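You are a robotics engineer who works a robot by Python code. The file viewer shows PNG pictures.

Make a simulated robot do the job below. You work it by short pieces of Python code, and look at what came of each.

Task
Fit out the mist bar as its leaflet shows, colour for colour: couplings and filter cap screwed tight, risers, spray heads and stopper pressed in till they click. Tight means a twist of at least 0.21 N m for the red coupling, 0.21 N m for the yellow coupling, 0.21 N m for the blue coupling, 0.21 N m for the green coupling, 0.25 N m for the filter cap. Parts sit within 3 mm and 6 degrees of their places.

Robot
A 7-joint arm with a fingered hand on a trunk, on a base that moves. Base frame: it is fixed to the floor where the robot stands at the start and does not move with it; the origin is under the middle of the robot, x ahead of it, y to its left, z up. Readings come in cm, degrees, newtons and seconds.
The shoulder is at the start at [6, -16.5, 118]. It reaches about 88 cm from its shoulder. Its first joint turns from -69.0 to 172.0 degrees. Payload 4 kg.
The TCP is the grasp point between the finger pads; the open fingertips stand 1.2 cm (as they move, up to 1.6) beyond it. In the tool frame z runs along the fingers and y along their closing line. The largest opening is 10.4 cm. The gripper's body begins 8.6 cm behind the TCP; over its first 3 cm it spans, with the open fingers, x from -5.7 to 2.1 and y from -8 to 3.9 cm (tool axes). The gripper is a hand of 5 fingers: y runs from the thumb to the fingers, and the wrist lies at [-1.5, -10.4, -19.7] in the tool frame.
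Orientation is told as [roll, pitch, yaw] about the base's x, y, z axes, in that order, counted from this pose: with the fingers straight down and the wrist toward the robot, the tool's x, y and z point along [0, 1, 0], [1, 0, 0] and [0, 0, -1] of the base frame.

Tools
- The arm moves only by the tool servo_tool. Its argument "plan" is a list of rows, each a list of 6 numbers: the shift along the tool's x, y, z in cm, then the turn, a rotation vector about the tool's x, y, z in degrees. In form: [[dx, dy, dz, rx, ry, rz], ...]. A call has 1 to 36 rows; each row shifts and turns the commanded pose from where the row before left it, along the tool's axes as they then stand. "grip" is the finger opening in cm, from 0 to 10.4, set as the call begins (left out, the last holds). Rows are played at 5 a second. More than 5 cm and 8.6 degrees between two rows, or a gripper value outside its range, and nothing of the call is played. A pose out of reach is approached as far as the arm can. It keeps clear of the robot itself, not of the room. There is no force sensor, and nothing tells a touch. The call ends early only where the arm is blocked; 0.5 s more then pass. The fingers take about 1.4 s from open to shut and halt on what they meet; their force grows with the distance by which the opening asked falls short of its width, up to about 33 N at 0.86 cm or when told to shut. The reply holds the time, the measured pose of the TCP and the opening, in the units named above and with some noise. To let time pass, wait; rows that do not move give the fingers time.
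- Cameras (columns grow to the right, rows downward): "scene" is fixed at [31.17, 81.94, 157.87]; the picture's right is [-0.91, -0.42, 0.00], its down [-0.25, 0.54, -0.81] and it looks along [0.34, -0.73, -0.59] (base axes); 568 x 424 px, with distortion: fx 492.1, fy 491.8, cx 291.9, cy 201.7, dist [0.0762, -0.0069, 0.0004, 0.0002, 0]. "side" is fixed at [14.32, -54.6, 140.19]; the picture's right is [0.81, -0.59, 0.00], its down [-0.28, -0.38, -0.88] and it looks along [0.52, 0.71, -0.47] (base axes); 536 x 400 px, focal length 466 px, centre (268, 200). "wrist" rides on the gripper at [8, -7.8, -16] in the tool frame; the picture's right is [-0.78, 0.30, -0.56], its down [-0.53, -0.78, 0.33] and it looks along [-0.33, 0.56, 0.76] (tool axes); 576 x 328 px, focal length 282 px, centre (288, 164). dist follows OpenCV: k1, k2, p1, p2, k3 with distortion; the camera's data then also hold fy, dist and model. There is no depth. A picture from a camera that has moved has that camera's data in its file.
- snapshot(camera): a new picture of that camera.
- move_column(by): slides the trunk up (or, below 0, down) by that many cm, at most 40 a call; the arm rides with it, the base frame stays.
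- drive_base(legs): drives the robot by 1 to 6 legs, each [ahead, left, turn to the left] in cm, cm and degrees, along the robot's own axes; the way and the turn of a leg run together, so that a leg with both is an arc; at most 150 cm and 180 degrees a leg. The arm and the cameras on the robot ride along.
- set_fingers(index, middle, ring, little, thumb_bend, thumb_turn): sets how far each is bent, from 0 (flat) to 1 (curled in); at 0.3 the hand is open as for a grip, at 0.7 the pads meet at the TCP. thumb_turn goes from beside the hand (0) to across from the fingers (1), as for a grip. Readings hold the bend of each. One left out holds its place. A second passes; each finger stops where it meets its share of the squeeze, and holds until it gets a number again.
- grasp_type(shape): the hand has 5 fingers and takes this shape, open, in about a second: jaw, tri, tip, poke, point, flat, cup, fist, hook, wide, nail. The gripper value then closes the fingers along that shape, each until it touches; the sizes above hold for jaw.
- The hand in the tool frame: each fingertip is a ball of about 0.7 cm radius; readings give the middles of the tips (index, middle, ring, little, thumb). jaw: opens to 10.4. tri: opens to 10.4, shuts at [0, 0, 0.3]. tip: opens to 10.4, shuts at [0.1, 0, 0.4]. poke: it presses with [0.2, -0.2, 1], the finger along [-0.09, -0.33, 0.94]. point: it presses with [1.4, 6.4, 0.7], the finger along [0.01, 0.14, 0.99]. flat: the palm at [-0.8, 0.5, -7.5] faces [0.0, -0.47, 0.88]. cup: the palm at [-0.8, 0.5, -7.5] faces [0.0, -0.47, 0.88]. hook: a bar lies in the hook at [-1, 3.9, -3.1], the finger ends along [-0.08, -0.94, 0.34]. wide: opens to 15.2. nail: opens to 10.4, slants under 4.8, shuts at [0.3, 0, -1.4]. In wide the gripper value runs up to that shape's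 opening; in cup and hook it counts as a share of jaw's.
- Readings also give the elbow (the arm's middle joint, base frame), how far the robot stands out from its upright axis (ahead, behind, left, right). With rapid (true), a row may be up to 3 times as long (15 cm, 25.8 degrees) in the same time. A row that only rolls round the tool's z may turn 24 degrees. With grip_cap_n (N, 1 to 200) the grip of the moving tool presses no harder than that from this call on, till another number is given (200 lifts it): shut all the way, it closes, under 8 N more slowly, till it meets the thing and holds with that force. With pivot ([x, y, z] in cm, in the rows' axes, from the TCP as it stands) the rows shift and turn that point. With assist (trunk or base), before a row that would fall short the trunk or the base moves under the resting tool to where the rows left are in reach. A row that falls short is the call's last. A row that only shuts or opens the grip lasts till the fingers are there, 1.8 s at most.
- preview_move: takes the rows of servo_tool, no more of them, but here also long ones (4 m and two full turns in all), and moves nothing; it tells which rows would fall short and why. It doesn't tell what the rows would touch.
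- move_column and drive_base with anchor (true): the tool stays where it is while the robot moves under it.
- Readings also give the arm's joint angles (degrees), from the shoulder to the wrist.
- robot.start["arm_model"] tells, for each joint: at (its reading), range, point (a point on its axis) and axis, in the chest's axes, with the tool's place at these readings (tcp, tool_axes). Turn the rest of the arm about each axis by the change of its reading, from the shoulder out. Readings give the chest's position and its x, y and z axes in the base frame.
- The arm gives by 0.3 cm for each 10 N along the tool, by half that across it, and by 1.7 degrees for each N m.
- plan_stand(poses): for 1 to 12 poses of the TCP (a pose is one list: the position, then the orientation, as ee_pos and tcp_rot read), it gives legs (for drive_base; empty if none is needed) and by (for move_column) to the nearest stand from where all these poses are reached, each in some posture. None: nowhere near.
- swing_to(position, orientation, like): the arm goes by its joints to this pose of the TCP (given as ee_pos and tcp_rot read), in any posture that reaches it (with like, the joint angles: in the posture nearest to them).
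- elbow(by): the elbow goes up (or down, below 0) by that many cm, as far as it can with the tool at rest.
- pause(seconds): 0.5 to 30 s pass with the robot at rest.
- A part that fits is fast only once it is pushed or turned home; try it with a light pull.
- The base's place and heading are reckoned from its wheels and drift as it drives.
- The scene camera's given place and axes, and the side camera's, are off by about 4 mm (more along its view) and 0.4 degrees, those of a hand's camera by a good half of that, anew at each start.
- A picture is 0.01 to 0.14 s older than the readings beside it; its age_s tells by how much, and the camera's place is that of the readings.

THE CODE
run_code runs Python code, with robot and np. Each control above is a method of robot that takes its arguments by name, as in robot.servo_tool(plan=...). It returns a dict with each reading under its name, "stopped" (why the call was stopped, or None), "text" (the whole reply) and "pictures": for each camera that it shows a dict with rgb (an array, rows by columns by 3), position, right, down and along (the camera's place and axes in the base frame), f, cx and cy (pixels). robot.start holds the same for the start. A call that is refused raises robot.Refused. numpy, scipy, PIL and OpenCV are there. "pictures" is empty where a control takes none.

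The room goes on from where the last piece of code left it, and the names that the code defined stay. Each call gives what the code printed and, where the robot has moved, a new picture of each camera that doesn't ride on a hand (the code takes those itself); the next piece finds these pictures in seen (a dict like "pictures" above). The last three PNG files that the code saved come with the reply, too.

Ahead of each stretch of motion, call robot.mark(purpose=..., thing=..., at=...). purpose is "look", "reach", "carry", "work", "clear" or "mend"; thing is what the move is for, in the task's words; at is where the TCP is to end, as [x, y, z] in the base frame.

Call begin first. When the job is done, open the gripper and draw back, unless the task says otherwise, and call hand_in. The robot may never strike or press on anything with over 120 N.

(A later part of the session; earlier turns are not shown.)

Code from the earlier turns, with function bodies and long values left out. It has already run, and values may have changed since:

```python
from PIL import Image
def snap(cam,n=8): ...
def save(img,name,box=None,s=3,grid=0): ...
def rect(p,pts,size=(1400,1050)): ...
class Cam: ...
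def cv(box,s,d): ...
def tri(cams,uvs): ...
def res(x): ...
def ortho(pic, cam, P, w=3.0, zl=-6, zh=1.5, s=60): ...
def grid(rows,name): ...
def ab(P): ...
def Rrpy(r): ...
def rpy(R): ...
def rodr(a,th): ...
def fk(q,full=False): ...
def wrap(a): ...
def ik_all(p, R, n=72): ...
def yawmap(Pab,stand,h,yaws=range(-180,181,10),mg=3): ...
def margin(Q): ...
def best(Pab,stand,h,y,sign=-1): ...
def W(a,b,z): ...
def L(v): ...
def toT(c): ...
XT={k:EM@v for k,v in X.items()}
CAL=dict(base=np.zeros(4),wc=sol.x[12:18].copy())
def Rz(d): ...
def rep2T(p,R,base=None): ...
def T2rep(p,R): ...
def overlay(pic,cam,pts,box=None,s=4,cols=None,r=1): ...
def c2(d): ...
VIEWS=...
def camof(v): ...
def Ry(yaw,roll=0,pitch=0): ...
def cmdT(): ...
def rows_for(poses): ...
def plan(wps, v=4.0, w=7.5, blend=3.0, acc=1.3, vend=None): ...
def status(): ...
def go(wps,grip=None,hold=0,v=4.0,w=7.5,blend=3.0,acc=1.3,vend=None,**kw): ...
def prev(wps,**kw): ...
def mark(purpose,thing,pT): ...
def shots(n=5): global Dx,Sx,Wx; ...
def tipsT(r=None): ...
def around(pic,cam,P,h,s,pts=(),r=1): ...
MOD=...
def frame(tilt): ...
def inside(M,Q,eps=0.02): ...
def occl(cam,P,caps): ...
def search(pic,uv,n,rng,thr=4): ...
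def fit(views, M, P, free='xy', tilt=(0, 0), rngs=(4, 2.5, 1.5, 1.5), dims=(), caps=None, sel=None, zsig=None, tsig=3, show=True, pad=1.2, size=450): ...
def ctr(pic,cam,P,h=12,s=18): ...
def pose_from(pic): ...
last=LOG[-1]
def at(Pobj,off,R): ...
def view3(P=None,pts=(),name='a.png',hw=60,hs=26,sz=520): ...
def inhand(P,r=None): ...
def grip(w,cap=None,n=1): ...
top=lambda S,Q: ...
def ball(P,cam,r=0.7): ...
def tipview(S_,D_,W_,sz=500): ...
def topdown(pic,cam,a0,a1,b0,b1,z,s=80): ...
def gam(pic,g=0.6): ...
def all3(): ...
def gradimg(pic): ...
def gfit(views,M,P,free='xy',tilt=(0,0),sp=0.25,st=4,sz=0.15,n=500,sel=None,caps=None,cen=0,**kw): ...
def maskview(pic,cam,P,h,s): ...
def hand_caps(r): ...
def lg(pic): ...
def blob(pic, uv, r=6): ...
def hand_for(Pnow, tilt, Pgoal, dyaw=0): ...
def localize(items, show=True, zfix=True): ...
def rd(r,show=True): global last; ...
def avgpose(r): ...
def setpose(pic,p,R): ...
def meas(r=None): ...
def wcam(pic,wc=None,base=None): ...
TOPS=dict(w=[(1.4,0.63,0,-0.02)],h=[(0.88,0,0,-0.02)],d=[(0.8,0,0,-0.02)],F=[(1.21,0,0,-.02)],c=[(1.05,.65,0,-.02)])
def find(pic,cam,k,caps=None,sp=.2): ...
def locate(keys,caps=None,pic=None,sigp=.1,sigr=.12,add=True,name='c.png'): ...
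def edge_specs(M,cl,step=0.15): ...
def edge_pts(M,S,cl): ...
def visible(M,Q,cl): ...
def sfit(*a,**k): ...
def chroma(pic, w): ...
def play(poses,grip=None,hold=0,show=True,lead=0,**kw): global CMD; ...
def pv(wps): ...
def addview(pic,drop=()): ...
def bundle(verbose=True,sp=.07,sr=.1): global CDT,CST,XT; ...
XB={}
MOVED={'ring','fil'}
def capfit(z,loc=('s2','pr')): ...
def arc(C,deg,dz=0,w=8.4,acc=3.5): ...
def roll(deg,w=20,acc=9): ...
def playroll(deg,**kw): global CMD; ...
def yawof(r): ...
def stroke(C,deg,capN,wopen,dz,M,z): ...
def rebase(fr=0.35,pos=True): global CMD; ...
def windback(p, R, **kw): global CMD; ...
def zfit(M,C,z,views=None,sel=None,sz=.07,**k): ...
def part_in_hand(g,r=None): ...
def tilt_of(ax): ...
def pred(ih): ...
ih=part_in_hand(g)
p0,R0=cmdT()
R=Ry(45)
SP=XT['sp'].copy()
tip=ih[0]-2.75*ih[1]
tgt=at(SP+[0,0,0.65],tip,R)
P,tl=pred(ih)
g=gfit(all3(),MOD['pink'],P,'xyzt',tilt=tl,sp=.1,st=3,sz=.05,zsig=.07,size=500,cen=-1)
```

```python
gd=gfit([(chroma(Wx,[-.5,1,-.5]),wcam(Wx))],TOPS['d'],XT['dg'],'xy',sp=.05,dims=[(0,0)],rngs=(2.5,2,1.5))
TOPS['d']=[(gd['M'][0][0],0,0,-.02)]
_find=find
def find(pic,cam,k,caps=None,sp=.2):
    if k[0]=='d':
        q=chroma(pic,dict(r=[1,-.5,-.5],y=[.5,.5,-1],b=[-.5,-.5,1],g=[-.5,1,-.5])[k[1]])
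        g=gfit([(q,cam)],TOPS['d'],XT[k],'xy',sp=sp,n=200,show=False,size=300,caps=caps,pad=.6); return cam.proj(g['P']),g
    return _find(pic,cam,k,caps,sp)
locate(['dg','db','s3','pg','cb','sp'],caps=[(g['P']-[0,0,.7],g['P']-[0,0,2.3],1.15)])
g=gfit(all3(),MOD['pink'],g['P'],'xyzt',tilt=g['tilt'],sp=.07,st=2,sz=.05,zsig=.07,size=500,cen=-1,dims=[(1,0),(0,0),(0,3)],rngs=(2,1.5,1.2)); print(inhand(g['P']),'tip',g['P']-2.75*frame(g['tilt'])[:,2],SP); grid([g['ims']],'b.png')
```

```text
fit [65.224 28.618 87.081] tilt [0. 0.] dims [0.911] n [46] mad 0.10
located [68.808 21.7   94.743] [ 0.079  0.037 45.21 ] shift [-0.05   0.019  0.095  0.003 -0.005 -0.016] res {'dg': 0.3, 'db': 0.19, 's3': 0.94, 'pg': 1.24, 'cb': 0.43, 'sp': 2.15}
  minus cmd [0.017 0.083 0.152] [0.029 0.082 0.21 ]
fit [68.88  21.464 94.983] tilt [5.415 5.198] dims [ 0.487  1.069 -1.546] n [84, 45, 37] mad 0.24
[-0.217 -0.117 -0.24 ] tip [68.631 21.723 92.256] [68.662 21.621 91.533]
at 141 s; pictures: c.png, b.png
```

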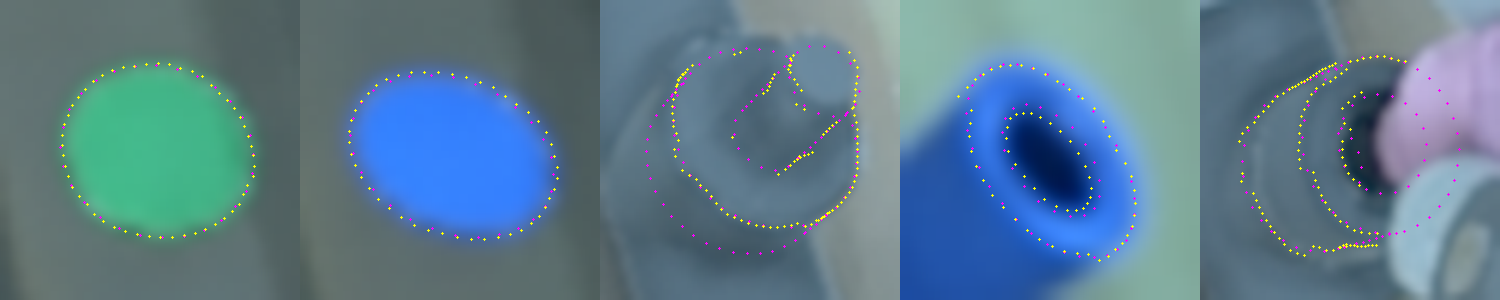

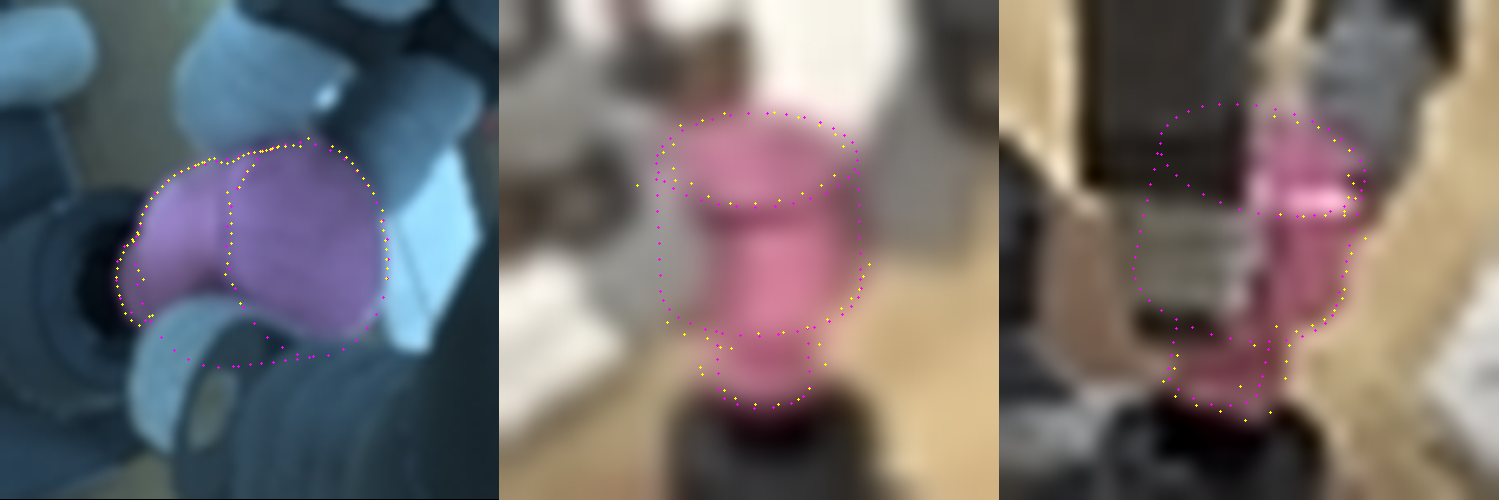

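```python
MOD['pink']=[(1.07,0,0,-1.52),(0.59,0,-1.52,-2.72)]
g=gfit(all3(),MOD['pink'],g['P'],'xyzt',tilt=(4.5,4),sp=.05,st=1.5,sz=.05,zsig=.07,size=500,cen=-1); print('tip',g['P']-2.72*frame(g['tilt'])[:,2])
rebase(); ih=part_in_hand(g); SP=np.array([68.66,21.64,91.55])
go([hand_for(g['P'],g['tilt'],SP+[0,0,2.72+0.15])],v=1,w=3,acc=.6)
shots(8); locate(['dg','db','s3','cb'],name=None); P,tl=pred(ih)
g=gfit(all3(),MOD['pink'],P,'xyzt',tilt=tl,sp=.05,st=1.5,sz=.05,zsig=.07,size=500,cen=-1); print('tip',g['P']-2.72*frame(g['tilt'])[:,2])
gs=gfit([(lg(p_),c_) for p_,c_ in all3()],[(1.08,.75,0,-1.7)],SP,'xyz',sp=.05,sz=.05,size=500,dims=[(0,0),(0,1)],sel=lambda S,Q:S[:,1]!=5,caps=hand_caps(last)+[(g['P']-[0,0,.7],g['P']-[0,0,1.2],1.2),(g['P']-[0,0,1.5],g['P']-[0,0,2.5],.7)])
grid([g['ims'],gs['ims']],'b.png')
```

```text
fit [68.819 21.474 94.989] tilt [4.536 2.054] dims [] n [82, 43, 37] mad 0.29
tip [68.722 21.689 92.279]
t 141.9 T [68.585 21.817 94.088] [-4.599  1.815 45.121] err [-0.073 -0.03  -0.069] [-0.022 -0.01  -0.013] w 1.23 stop None 
 q [81.0, 65.6, -109.0, 100.4, 81.9, -28.7, -10.2] chest z 131.85 tips [[0.96, 1.1, 0.46], [-0.95, 1.26, 0.42], [0.13, -1.82, 0.33]]
located [68.621 21.85  94.107] [-4.618  1.767 45.102] shift [ 0.035  0.033  0.019  0.021 -0.047 -0.019] res {'dg': 0.29, 'db': 0.22, 's3': 0.62, 'cb': 0.57}
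  minus cmd [-0.037  0.003 -0.05 ] [-0.002 -0.058 -0.032]
fit [68.706 21.627 94.371] tilt [1.317 4.022] dims [] n [86, 45, 39] mad 0.21
tip [68.515 21.69  91.658]
fit [68.729 21.766 91.498] tilt [0. 0.] dims [1.116 0.723] n [93, 51, 58] mad 0.35
at 142 s; pictures: scene, side, b.png
```

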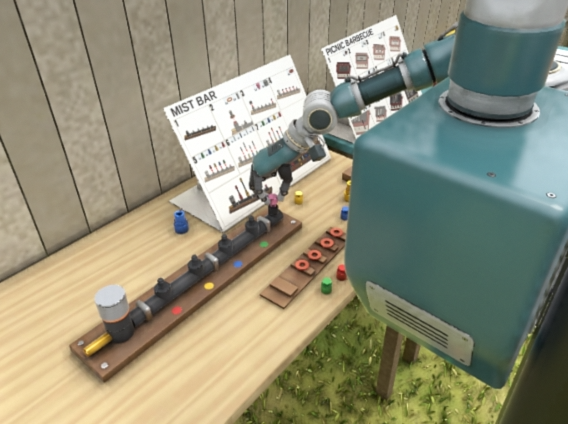

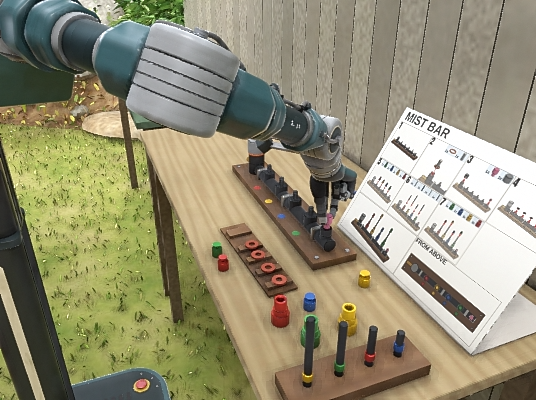

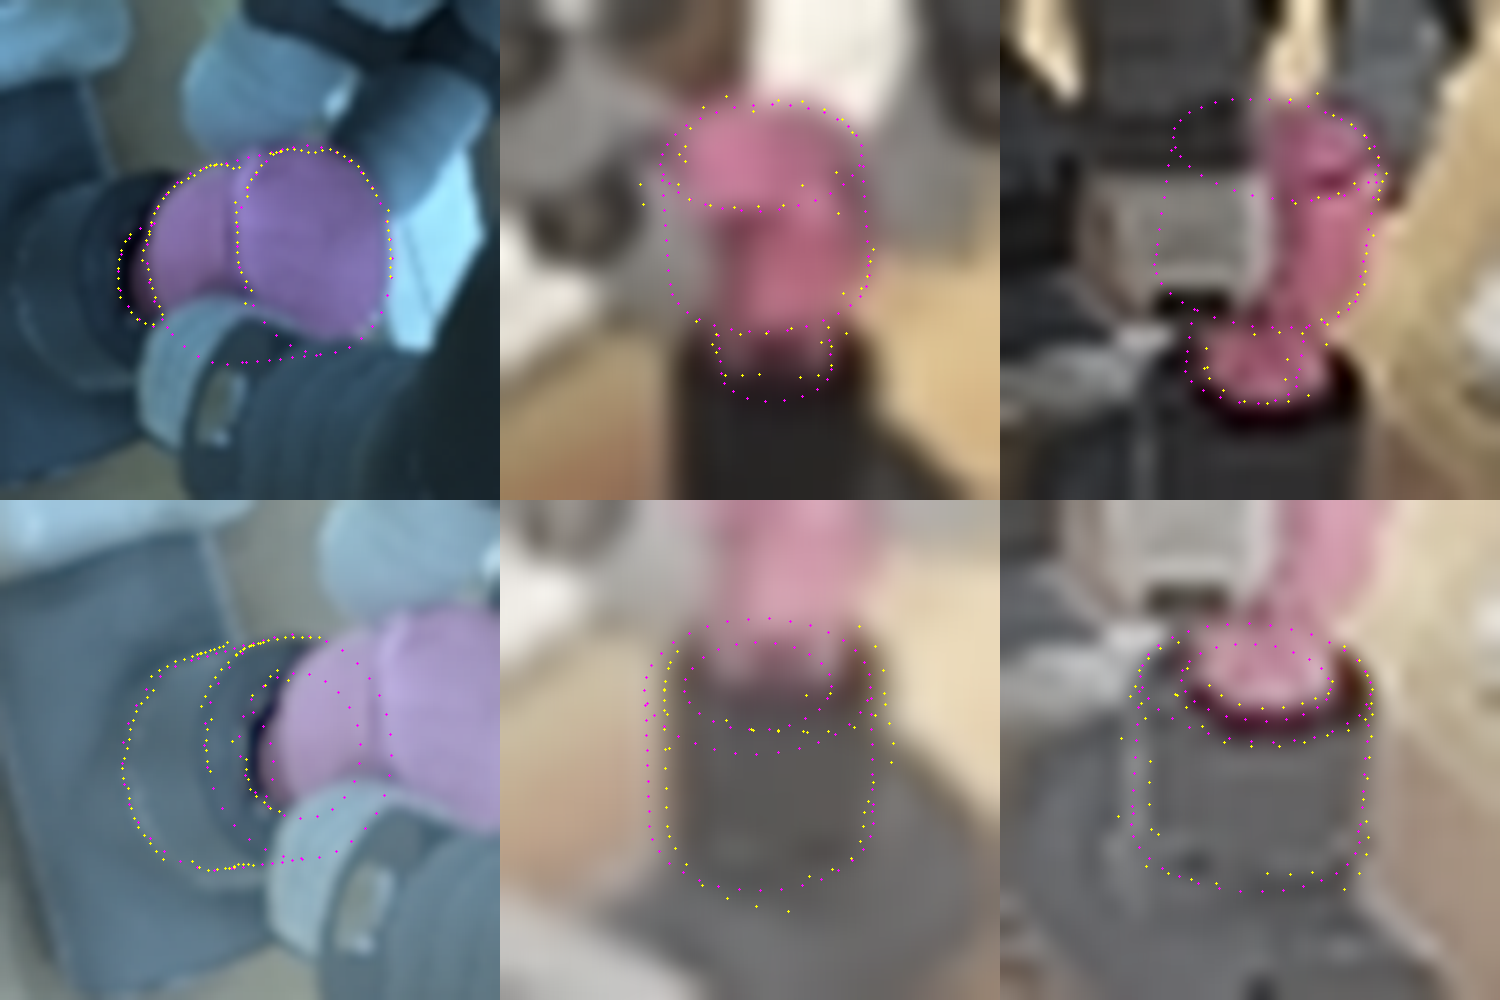

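```python
p0,R=cmdT(); c=np.array([0.04,0.08,0])
mark('work','stopper',p0+c+[0,0,-1.3])
go([(p0+c+[0,0,-.1],R),(p0+c+[0,0,-0.7],R)],v=.3,acc=.2,blend=.05)
shots(4); view3(SP+[0,0,1],name='a.png',hw=40,hs=18)
g=gfit(all3(),MOD['pink'][:1],g['P']+c-[0,0,.7],'xyzt',sp=.05,st=1.5,sz=.1,size=500,cen=-1); print(inhand(g['P']))
```

```text
t 143.0 T [68.684 21.802 93.456] [-4.578  1.807 45.095] err [-0.014 -0.124 -0.001] [-0.002 -0.001 -0.041] w 1.24 stop None 
 q [80.1, 65.0, -109.0, 99.4, 82.0, -27.9, -10.6] chest z 131.85 tips [[0.96, 1.1, 0.46], [-0.95, 1.26, 0.42], [0.13, -1.82, 0.33]]
fit [68.768 21.743 93.708] tilt [-3.952  4.909] dims [] n [64, 33, 24] mad 0.15
[-0.121  0.009 -0.244]
at 143 s; pictures: scene, side, a.png
```

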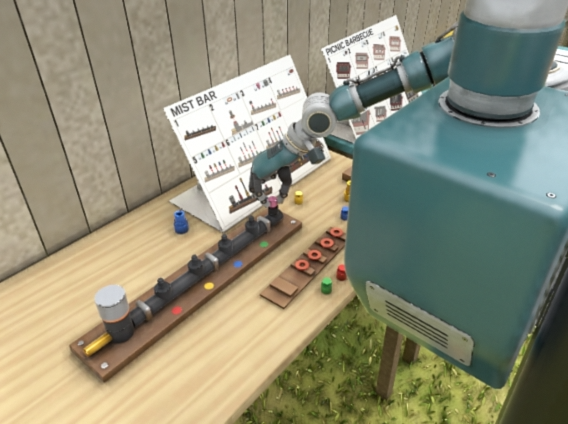

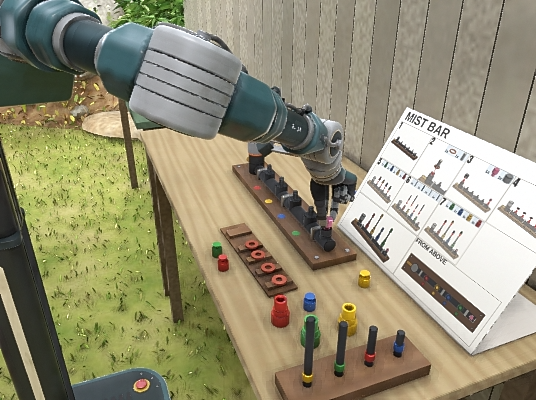

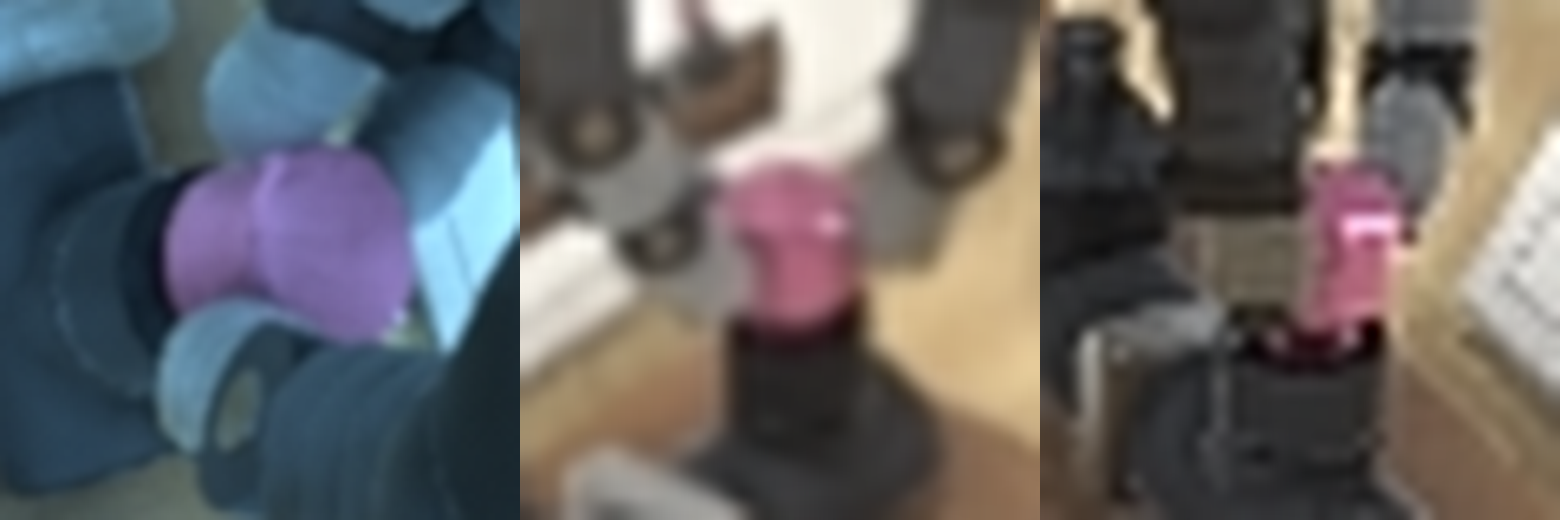

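```python
p0,R=cmdT()
go([(p0+[0,0,-1.15],R)],v=.3,acc=.2,grip=0,lead=1,hold=1,grip_cap_n=20)
shots(5); view3(SP+[0,0,1],name='a.png',hw=40,hs=18)
locate(['dg','db','s3','cb'],name=None)
g=gfit(all3(),MOD['pink'][:1],SP+[.05,.05,1.6],'xyz',sp=.05,sz=.15,size=500); print(inhand(g['P'])); grid([g['ims']],'b.png')
```

```text
t 144.4 T [68.706 21.93  92.761] [-4.697  1.568 45.037] err [0.008 0.004 0.454] [ 0.083 -0.254 -0.094] w 1.15 stop None 
 q [79.1, 64.4, -108.9, 98.4, 81.8, -26.8, -10.9] chest z 131.76 tips [[0.92, 1.01, 0.33], [-0.73, 1.22, 0.3], [0.13, -1.82, 0.33]]
located [68.718 21.877 92.751] [-4.744  1.539 45.072] shift [ 0.012 -0.053 -0.01  -0.012 -0.054  0.036] res {'dg': 0.44, 'db': 0.34, 's3': 0.75, 'cb': 0.5}
  minus cmd [ 0.02  -0.049  0.444] [ 0.071 -0.307 -0.058]
fit [68.621 21.728 93.183] tilt [0. 0.] dims [] n [65, 30, 25] mad 0.24
[-0.072 -0.186 -0.423]
at 144 s; pictures: scene, side, a.png, b.png
```

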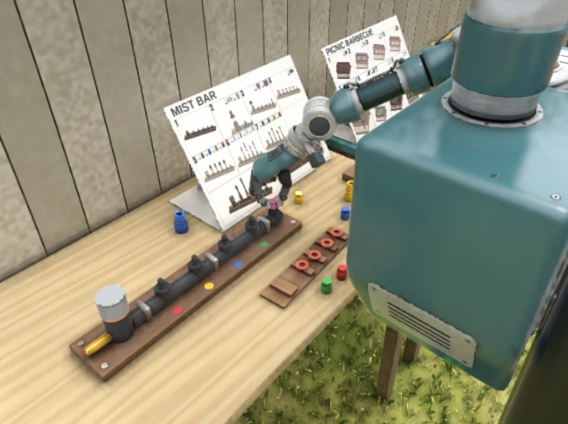

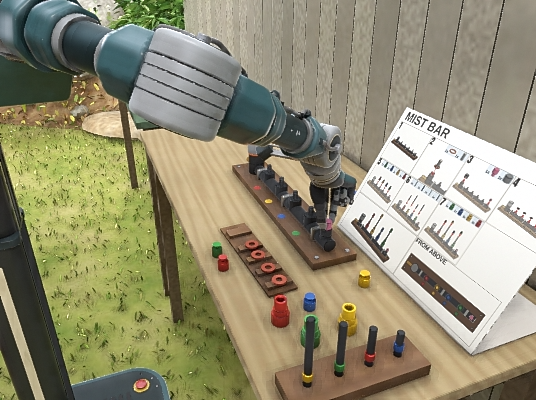

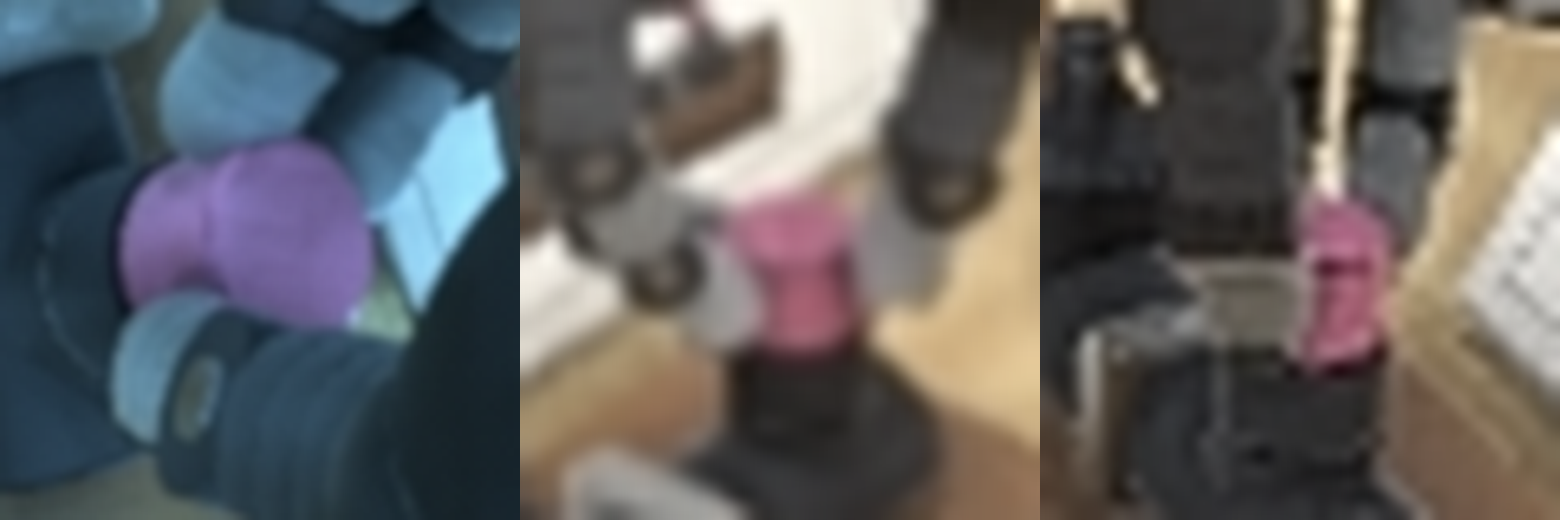

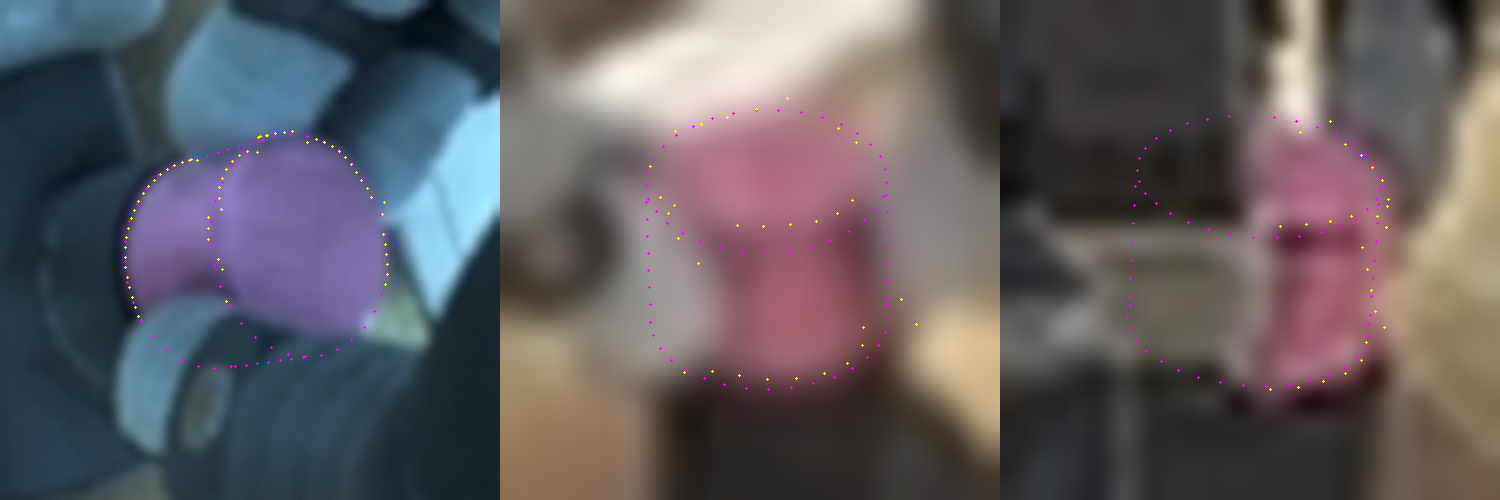

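```python
p0,R=cmdT()
go([(p0+[0,0,-0.45],R)],v=.25,acc=.2,grip=0,hold=1,grip_cap_n=30)
shots(5); view3(SP+[0,0,1],name='a.png',hw=40,hs=18)
locate(['dg','db','s3','cb'],name=None)
g=gfit(all3(),MOD['pink'][:1],SP+[.0,.05,1.55],'xyz',sp=.05,sz=.15,size=500); print(inhand(g['P'])); grid([g['ims']],'b.png')
```

```text
t 145.4 T [68.691 21.966 92.712] [-4.827  1.38  45.106] err [-0.007  0.04   0.855] [ 0.125 -0.479 -0.022] w 1.03 stop None 
 q [78.8, 64.3, -108.8, 98.4, 81.6, -26.5, -10.8] chest z 131.88 tips [[0.82, 0.89, 0.34], [-0.97, 1.23, 0.27], [0.19, -1.6, 0.3]]
located [68.658 21.941 92.698] [-4.854  1.351 45.109] shift [-0.033 -0.025 -0.015  0.001 -0.04   0.004] res {'dg': 0.38, 'db': 0.3, 's3': 0.55, 'cb': 0.56}
  minus cmd [-0.04   0.015  0.84 ] [ 0.127 -0.519 -0.019]
fit [68.595 21.62  93.244] tilt [0. 0.] dims [] n [51, 27, 27] mad 0.33
[-0.227 -0.285 -0.522]
at 145 s; pictures: scene, side, a.png, b.png
```

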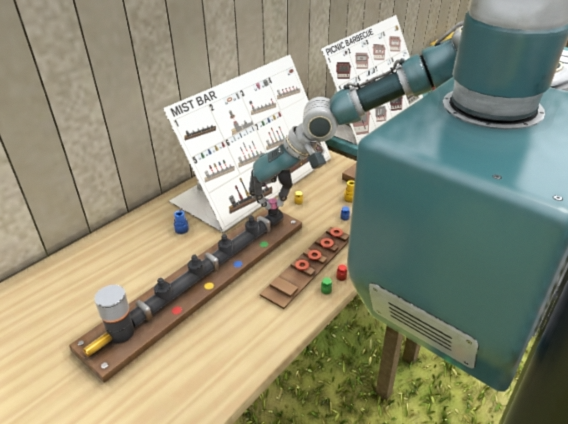

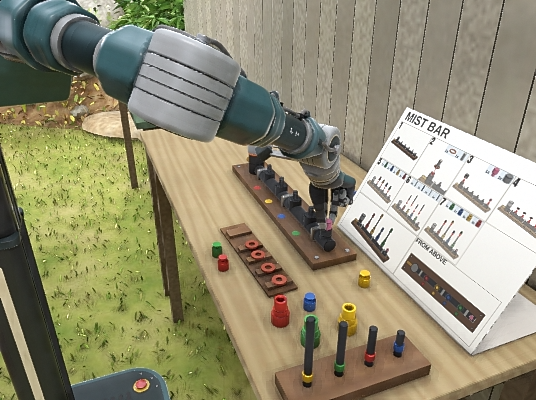

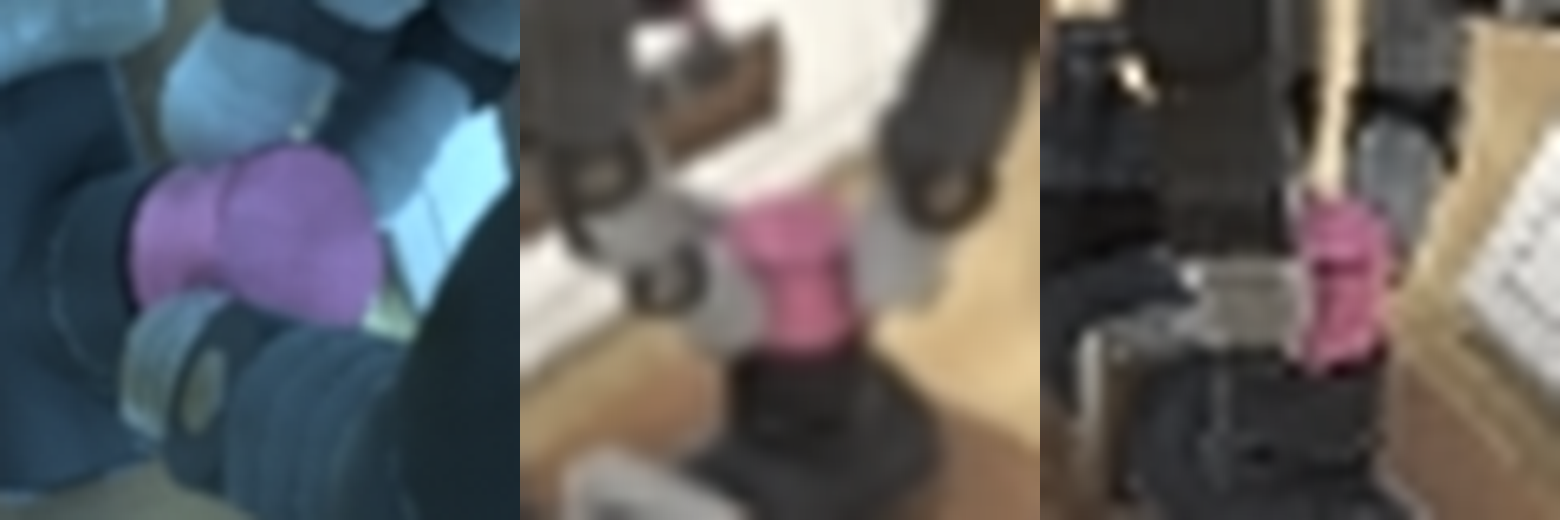

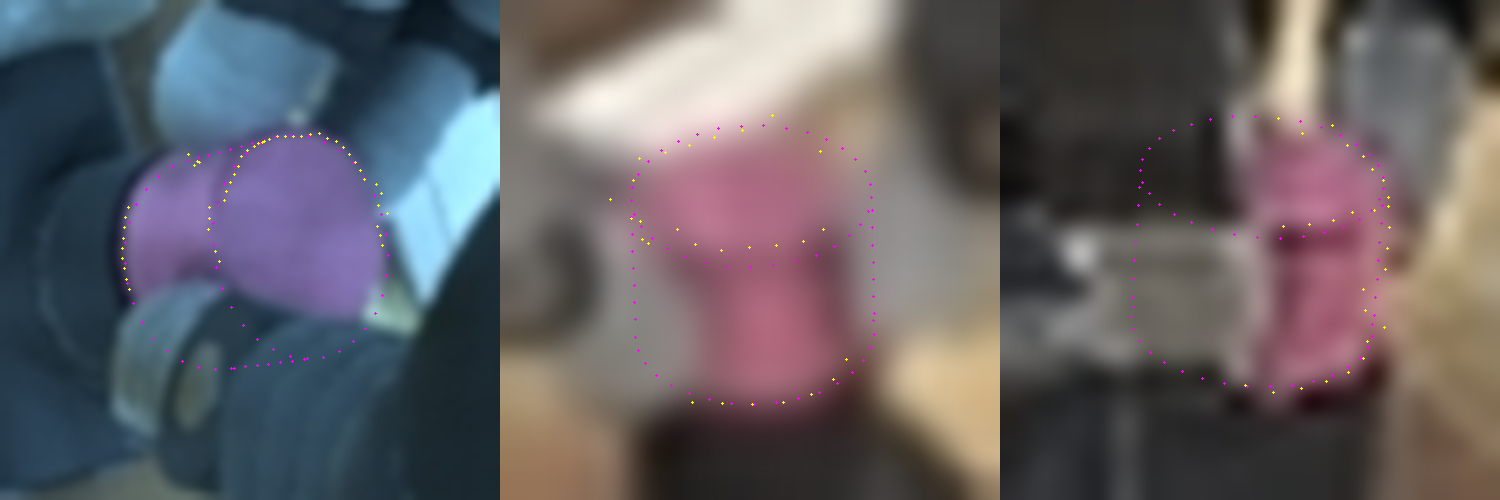

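```python
before=(Sx,Dx,Wx)
p0,R=cmdT()
go([(p0+[0,0,0.85+0.7],R)],v=.4,acc=.3,grip=0,grip_cap_n=2.5)
shots(5); view3(SP+[0,0,1],name='a.png',hw=40,hs=18)
g=gfit(all3(),MOD['pink'][:1],SP+[.0,.05,1.8],'xyz',sp=.05,sz=.25,size=500); print(inhand(g['P'])); grid([g['ims']],'b.png')
```

```text
t 146.9 T [68.649 21.879 93.169] [-4.572  1.822 45.133] err [-0.049 -0.047 -0.238] [-0.008  0.014 -0.002] w 1.02 stop None 
 q [79.4, 65.0, -108.4, 99.5, 81.3, -27.8, -10.4] chest z 131.86 tips [[0.94, 1.13, 0.41], [-0.95, 1.24, 0.48], [0.11, -1.8, 0.43]]
fit [68.536 21.767 93.258] tilt [0. 0.] dims [] n [68, 30, 24] mad 0.27
[-0.006 -0.162 -0.083]
at 147 s; pictures: scene, side, a.png, b.png
```

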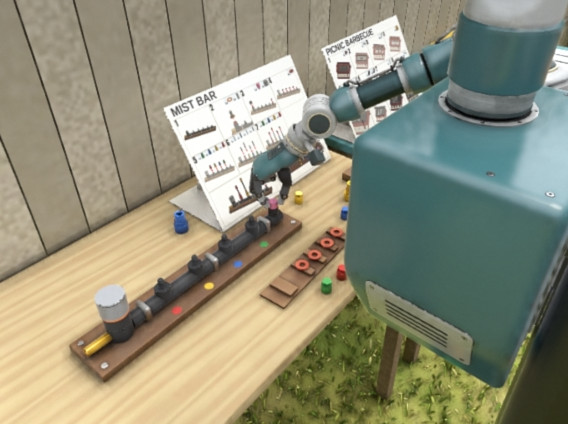

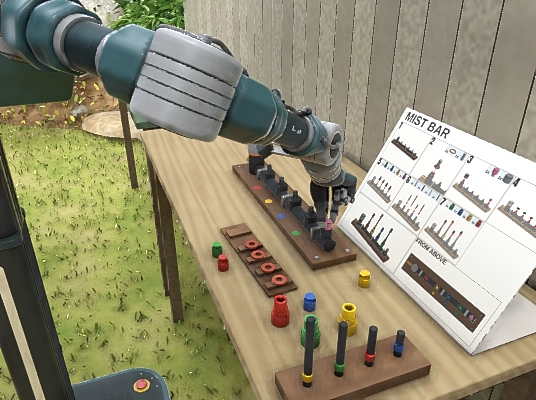

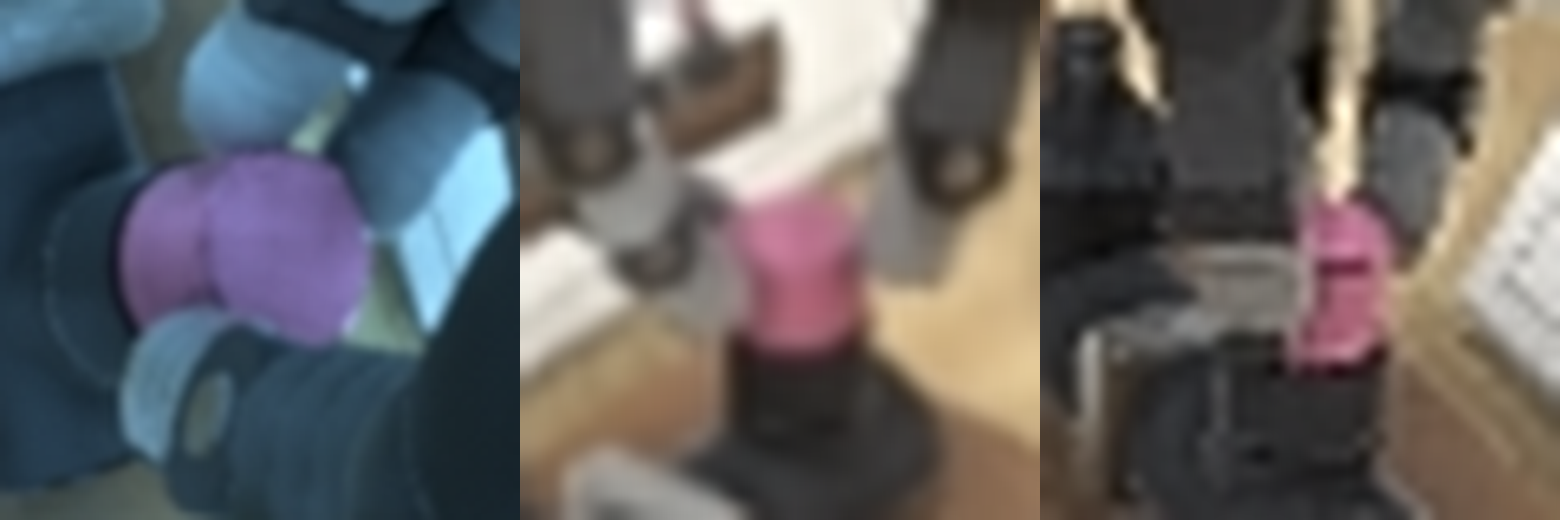

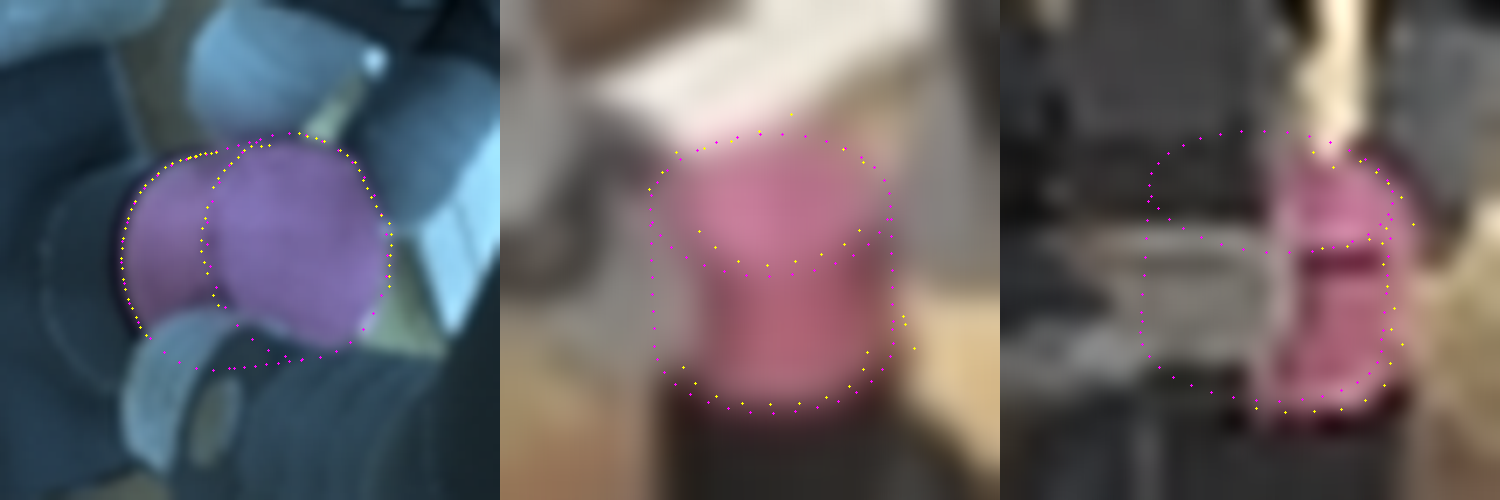

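```python
src=VIEWS[-1]['src']; c=wcam(src)
gw=gfit([(src,c)],[(1.4,.63,0,-.45)],XT['w4'],'xy',sp=.03,dims=[(0,0),(0,1),(0,3)],size=600)
src2=VIEWS[-3]['src']
gw2=sfit([(chroma(src2,[1,-.5,-.5]),wcam(src2))],[(1.4,.63,0,-.45)],XT['w4'],'xy',sp=.03,dims=[(0,3)],size=600)
grid([[topdown(gam(src),c,50,60,11,27,86.55,70)],[topdown(gam(src2),wcam(src2),50,60,11,27,86.55,70)]],'a.png'); grid([gw['ims']+gw2['ims']],'b.png')
```

```text
fit [55.583 15.024 87.017] tilt [0. 0.] dims [ 1.401  0.635 -0.001] n [260] mad 0.07
fit [55.517 15.208 87.017] tilt [0. 0.] dims [-0.557] n [94] mad 0.25
at 147 s; pictures: a.png, b.png
```

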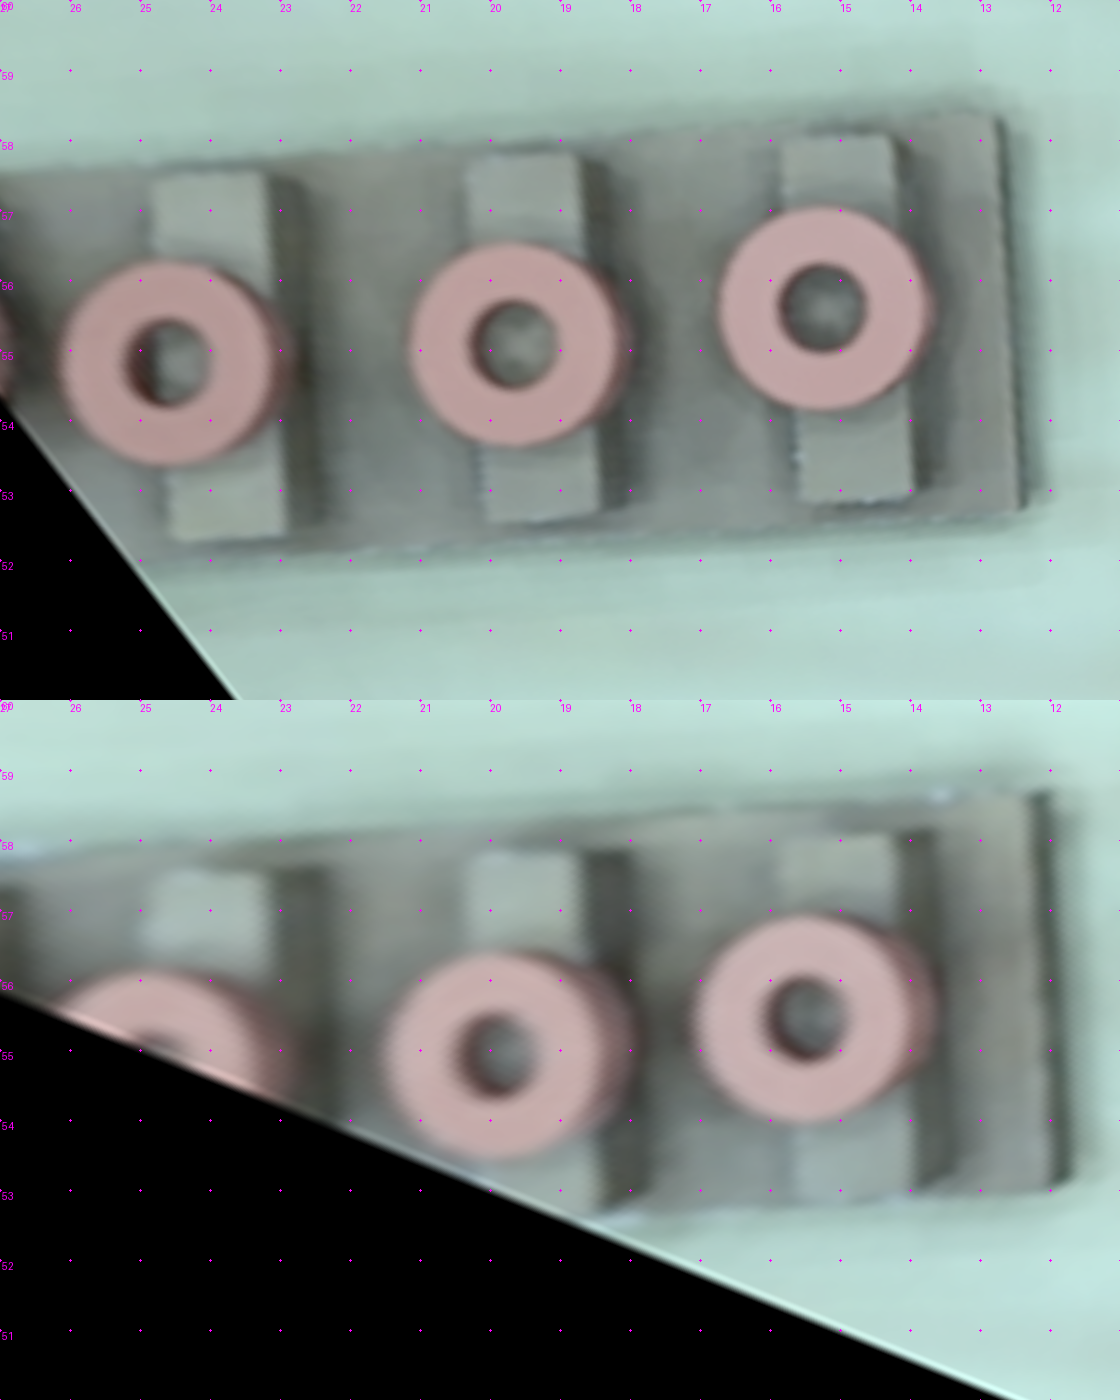

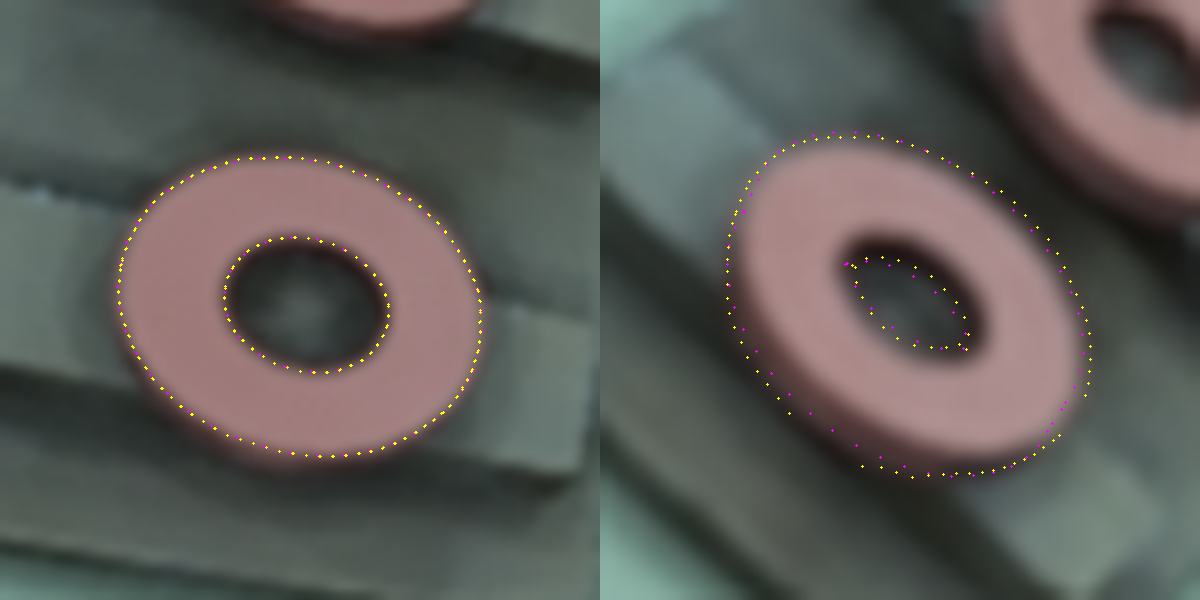

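```python
MOVED|={'w1','w2','w3','w4'}; MOD['washer']=[(1.41,.63,0,-.5)]
p0,R0=cmdT(); mark('clear','stopper',p0+[0,0,4]); grip(3.4)
R=Ry(124); tgt=at(XT['w1'],[0,0,-0.25],R)
mark('reach','first washer',tgt)
wp=[(p0+[0,0,4],R0),(tgt+[3,-1,9],Ry(100)),(tgt+[0,0,3.0],R)]
prev(wp,w=8.2); go(wp,w=8.2,vend=1.2)
r=rd(robot.grasp_type(shape='tip')); print(r['fingertips'],r['bend'])
shots(6)
Image.fromarray(overlay(Wx,wcam(Wx),[np.array(list(XT.values())),tipsT()],(20,0,460,328),3.4,r=2)).save('a.png')
```

```text
t 149.0 T [68.756 21.86  93.306] [-4.579  1.813 45.079] err [ 0.058 -0.066 -0.101] [-0.007  0.003 -0.056] w 3.23 stop None 
 q [79.5, 65.1, -108.4, 99.5, 81.5, -28.0, -10.5] chest z 131.87 tips [[0.94, 2.38, 0.35], [-0.86, 2.38, 0.38], [0.03, -2.45, 0.3]]
every row is in reach
fingertips at the last pose, as now bent (base frame): [[58.8, 14.6, 89.3], [60.5, 15.2, 89.3], [63.0, 12.8, 95.4], [64.1, 13.0, 96.0], [61.2, 10.3, 89.5]]
t 152.2 T [54.975 28.289 89.561] [ -0.097  -0.386 124.032] err [ 0.047  0.073 -0.207] [0.374 0.136 0.032] w 3.23 stop None 
 q [71.0, 57.1, -104.5, 97.2, 116.8, -61.1, -99.9] chest z 132.18 tips [[0.94, 2.38, 0.35], [-0.86, 2.38, 0.38], [0.03, -2.45, 0.3]]
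t 153.1 T [54.895 28.175 89.684] [ -0.115  -0.318 123.942] err [-0.034 -0.041 -0.084] [ 0.328  0.082 -0.058] w 9.73 stop None 
 q [71.0, 57.3, -104.5, 97.5, 116.7, -61.0, -99.7] chest z 132.17 tips [[0.12, 5.7, 0.35], [-0.86, -0.43, -4.3], [0.11, -5.94, 0.17]]
[[0.12, 5.7, 0.35], [-0.86, -0.43, -4.3], [-2.48, -0.77, -5.53], [-3.53, -0.88, -6.24], [0.11, -5.94, 0.17]] [0.31, 0.9, 0.95, 0.96, 0.34, 0.97]
at 153 s; pictures: scene, side, a.png
```

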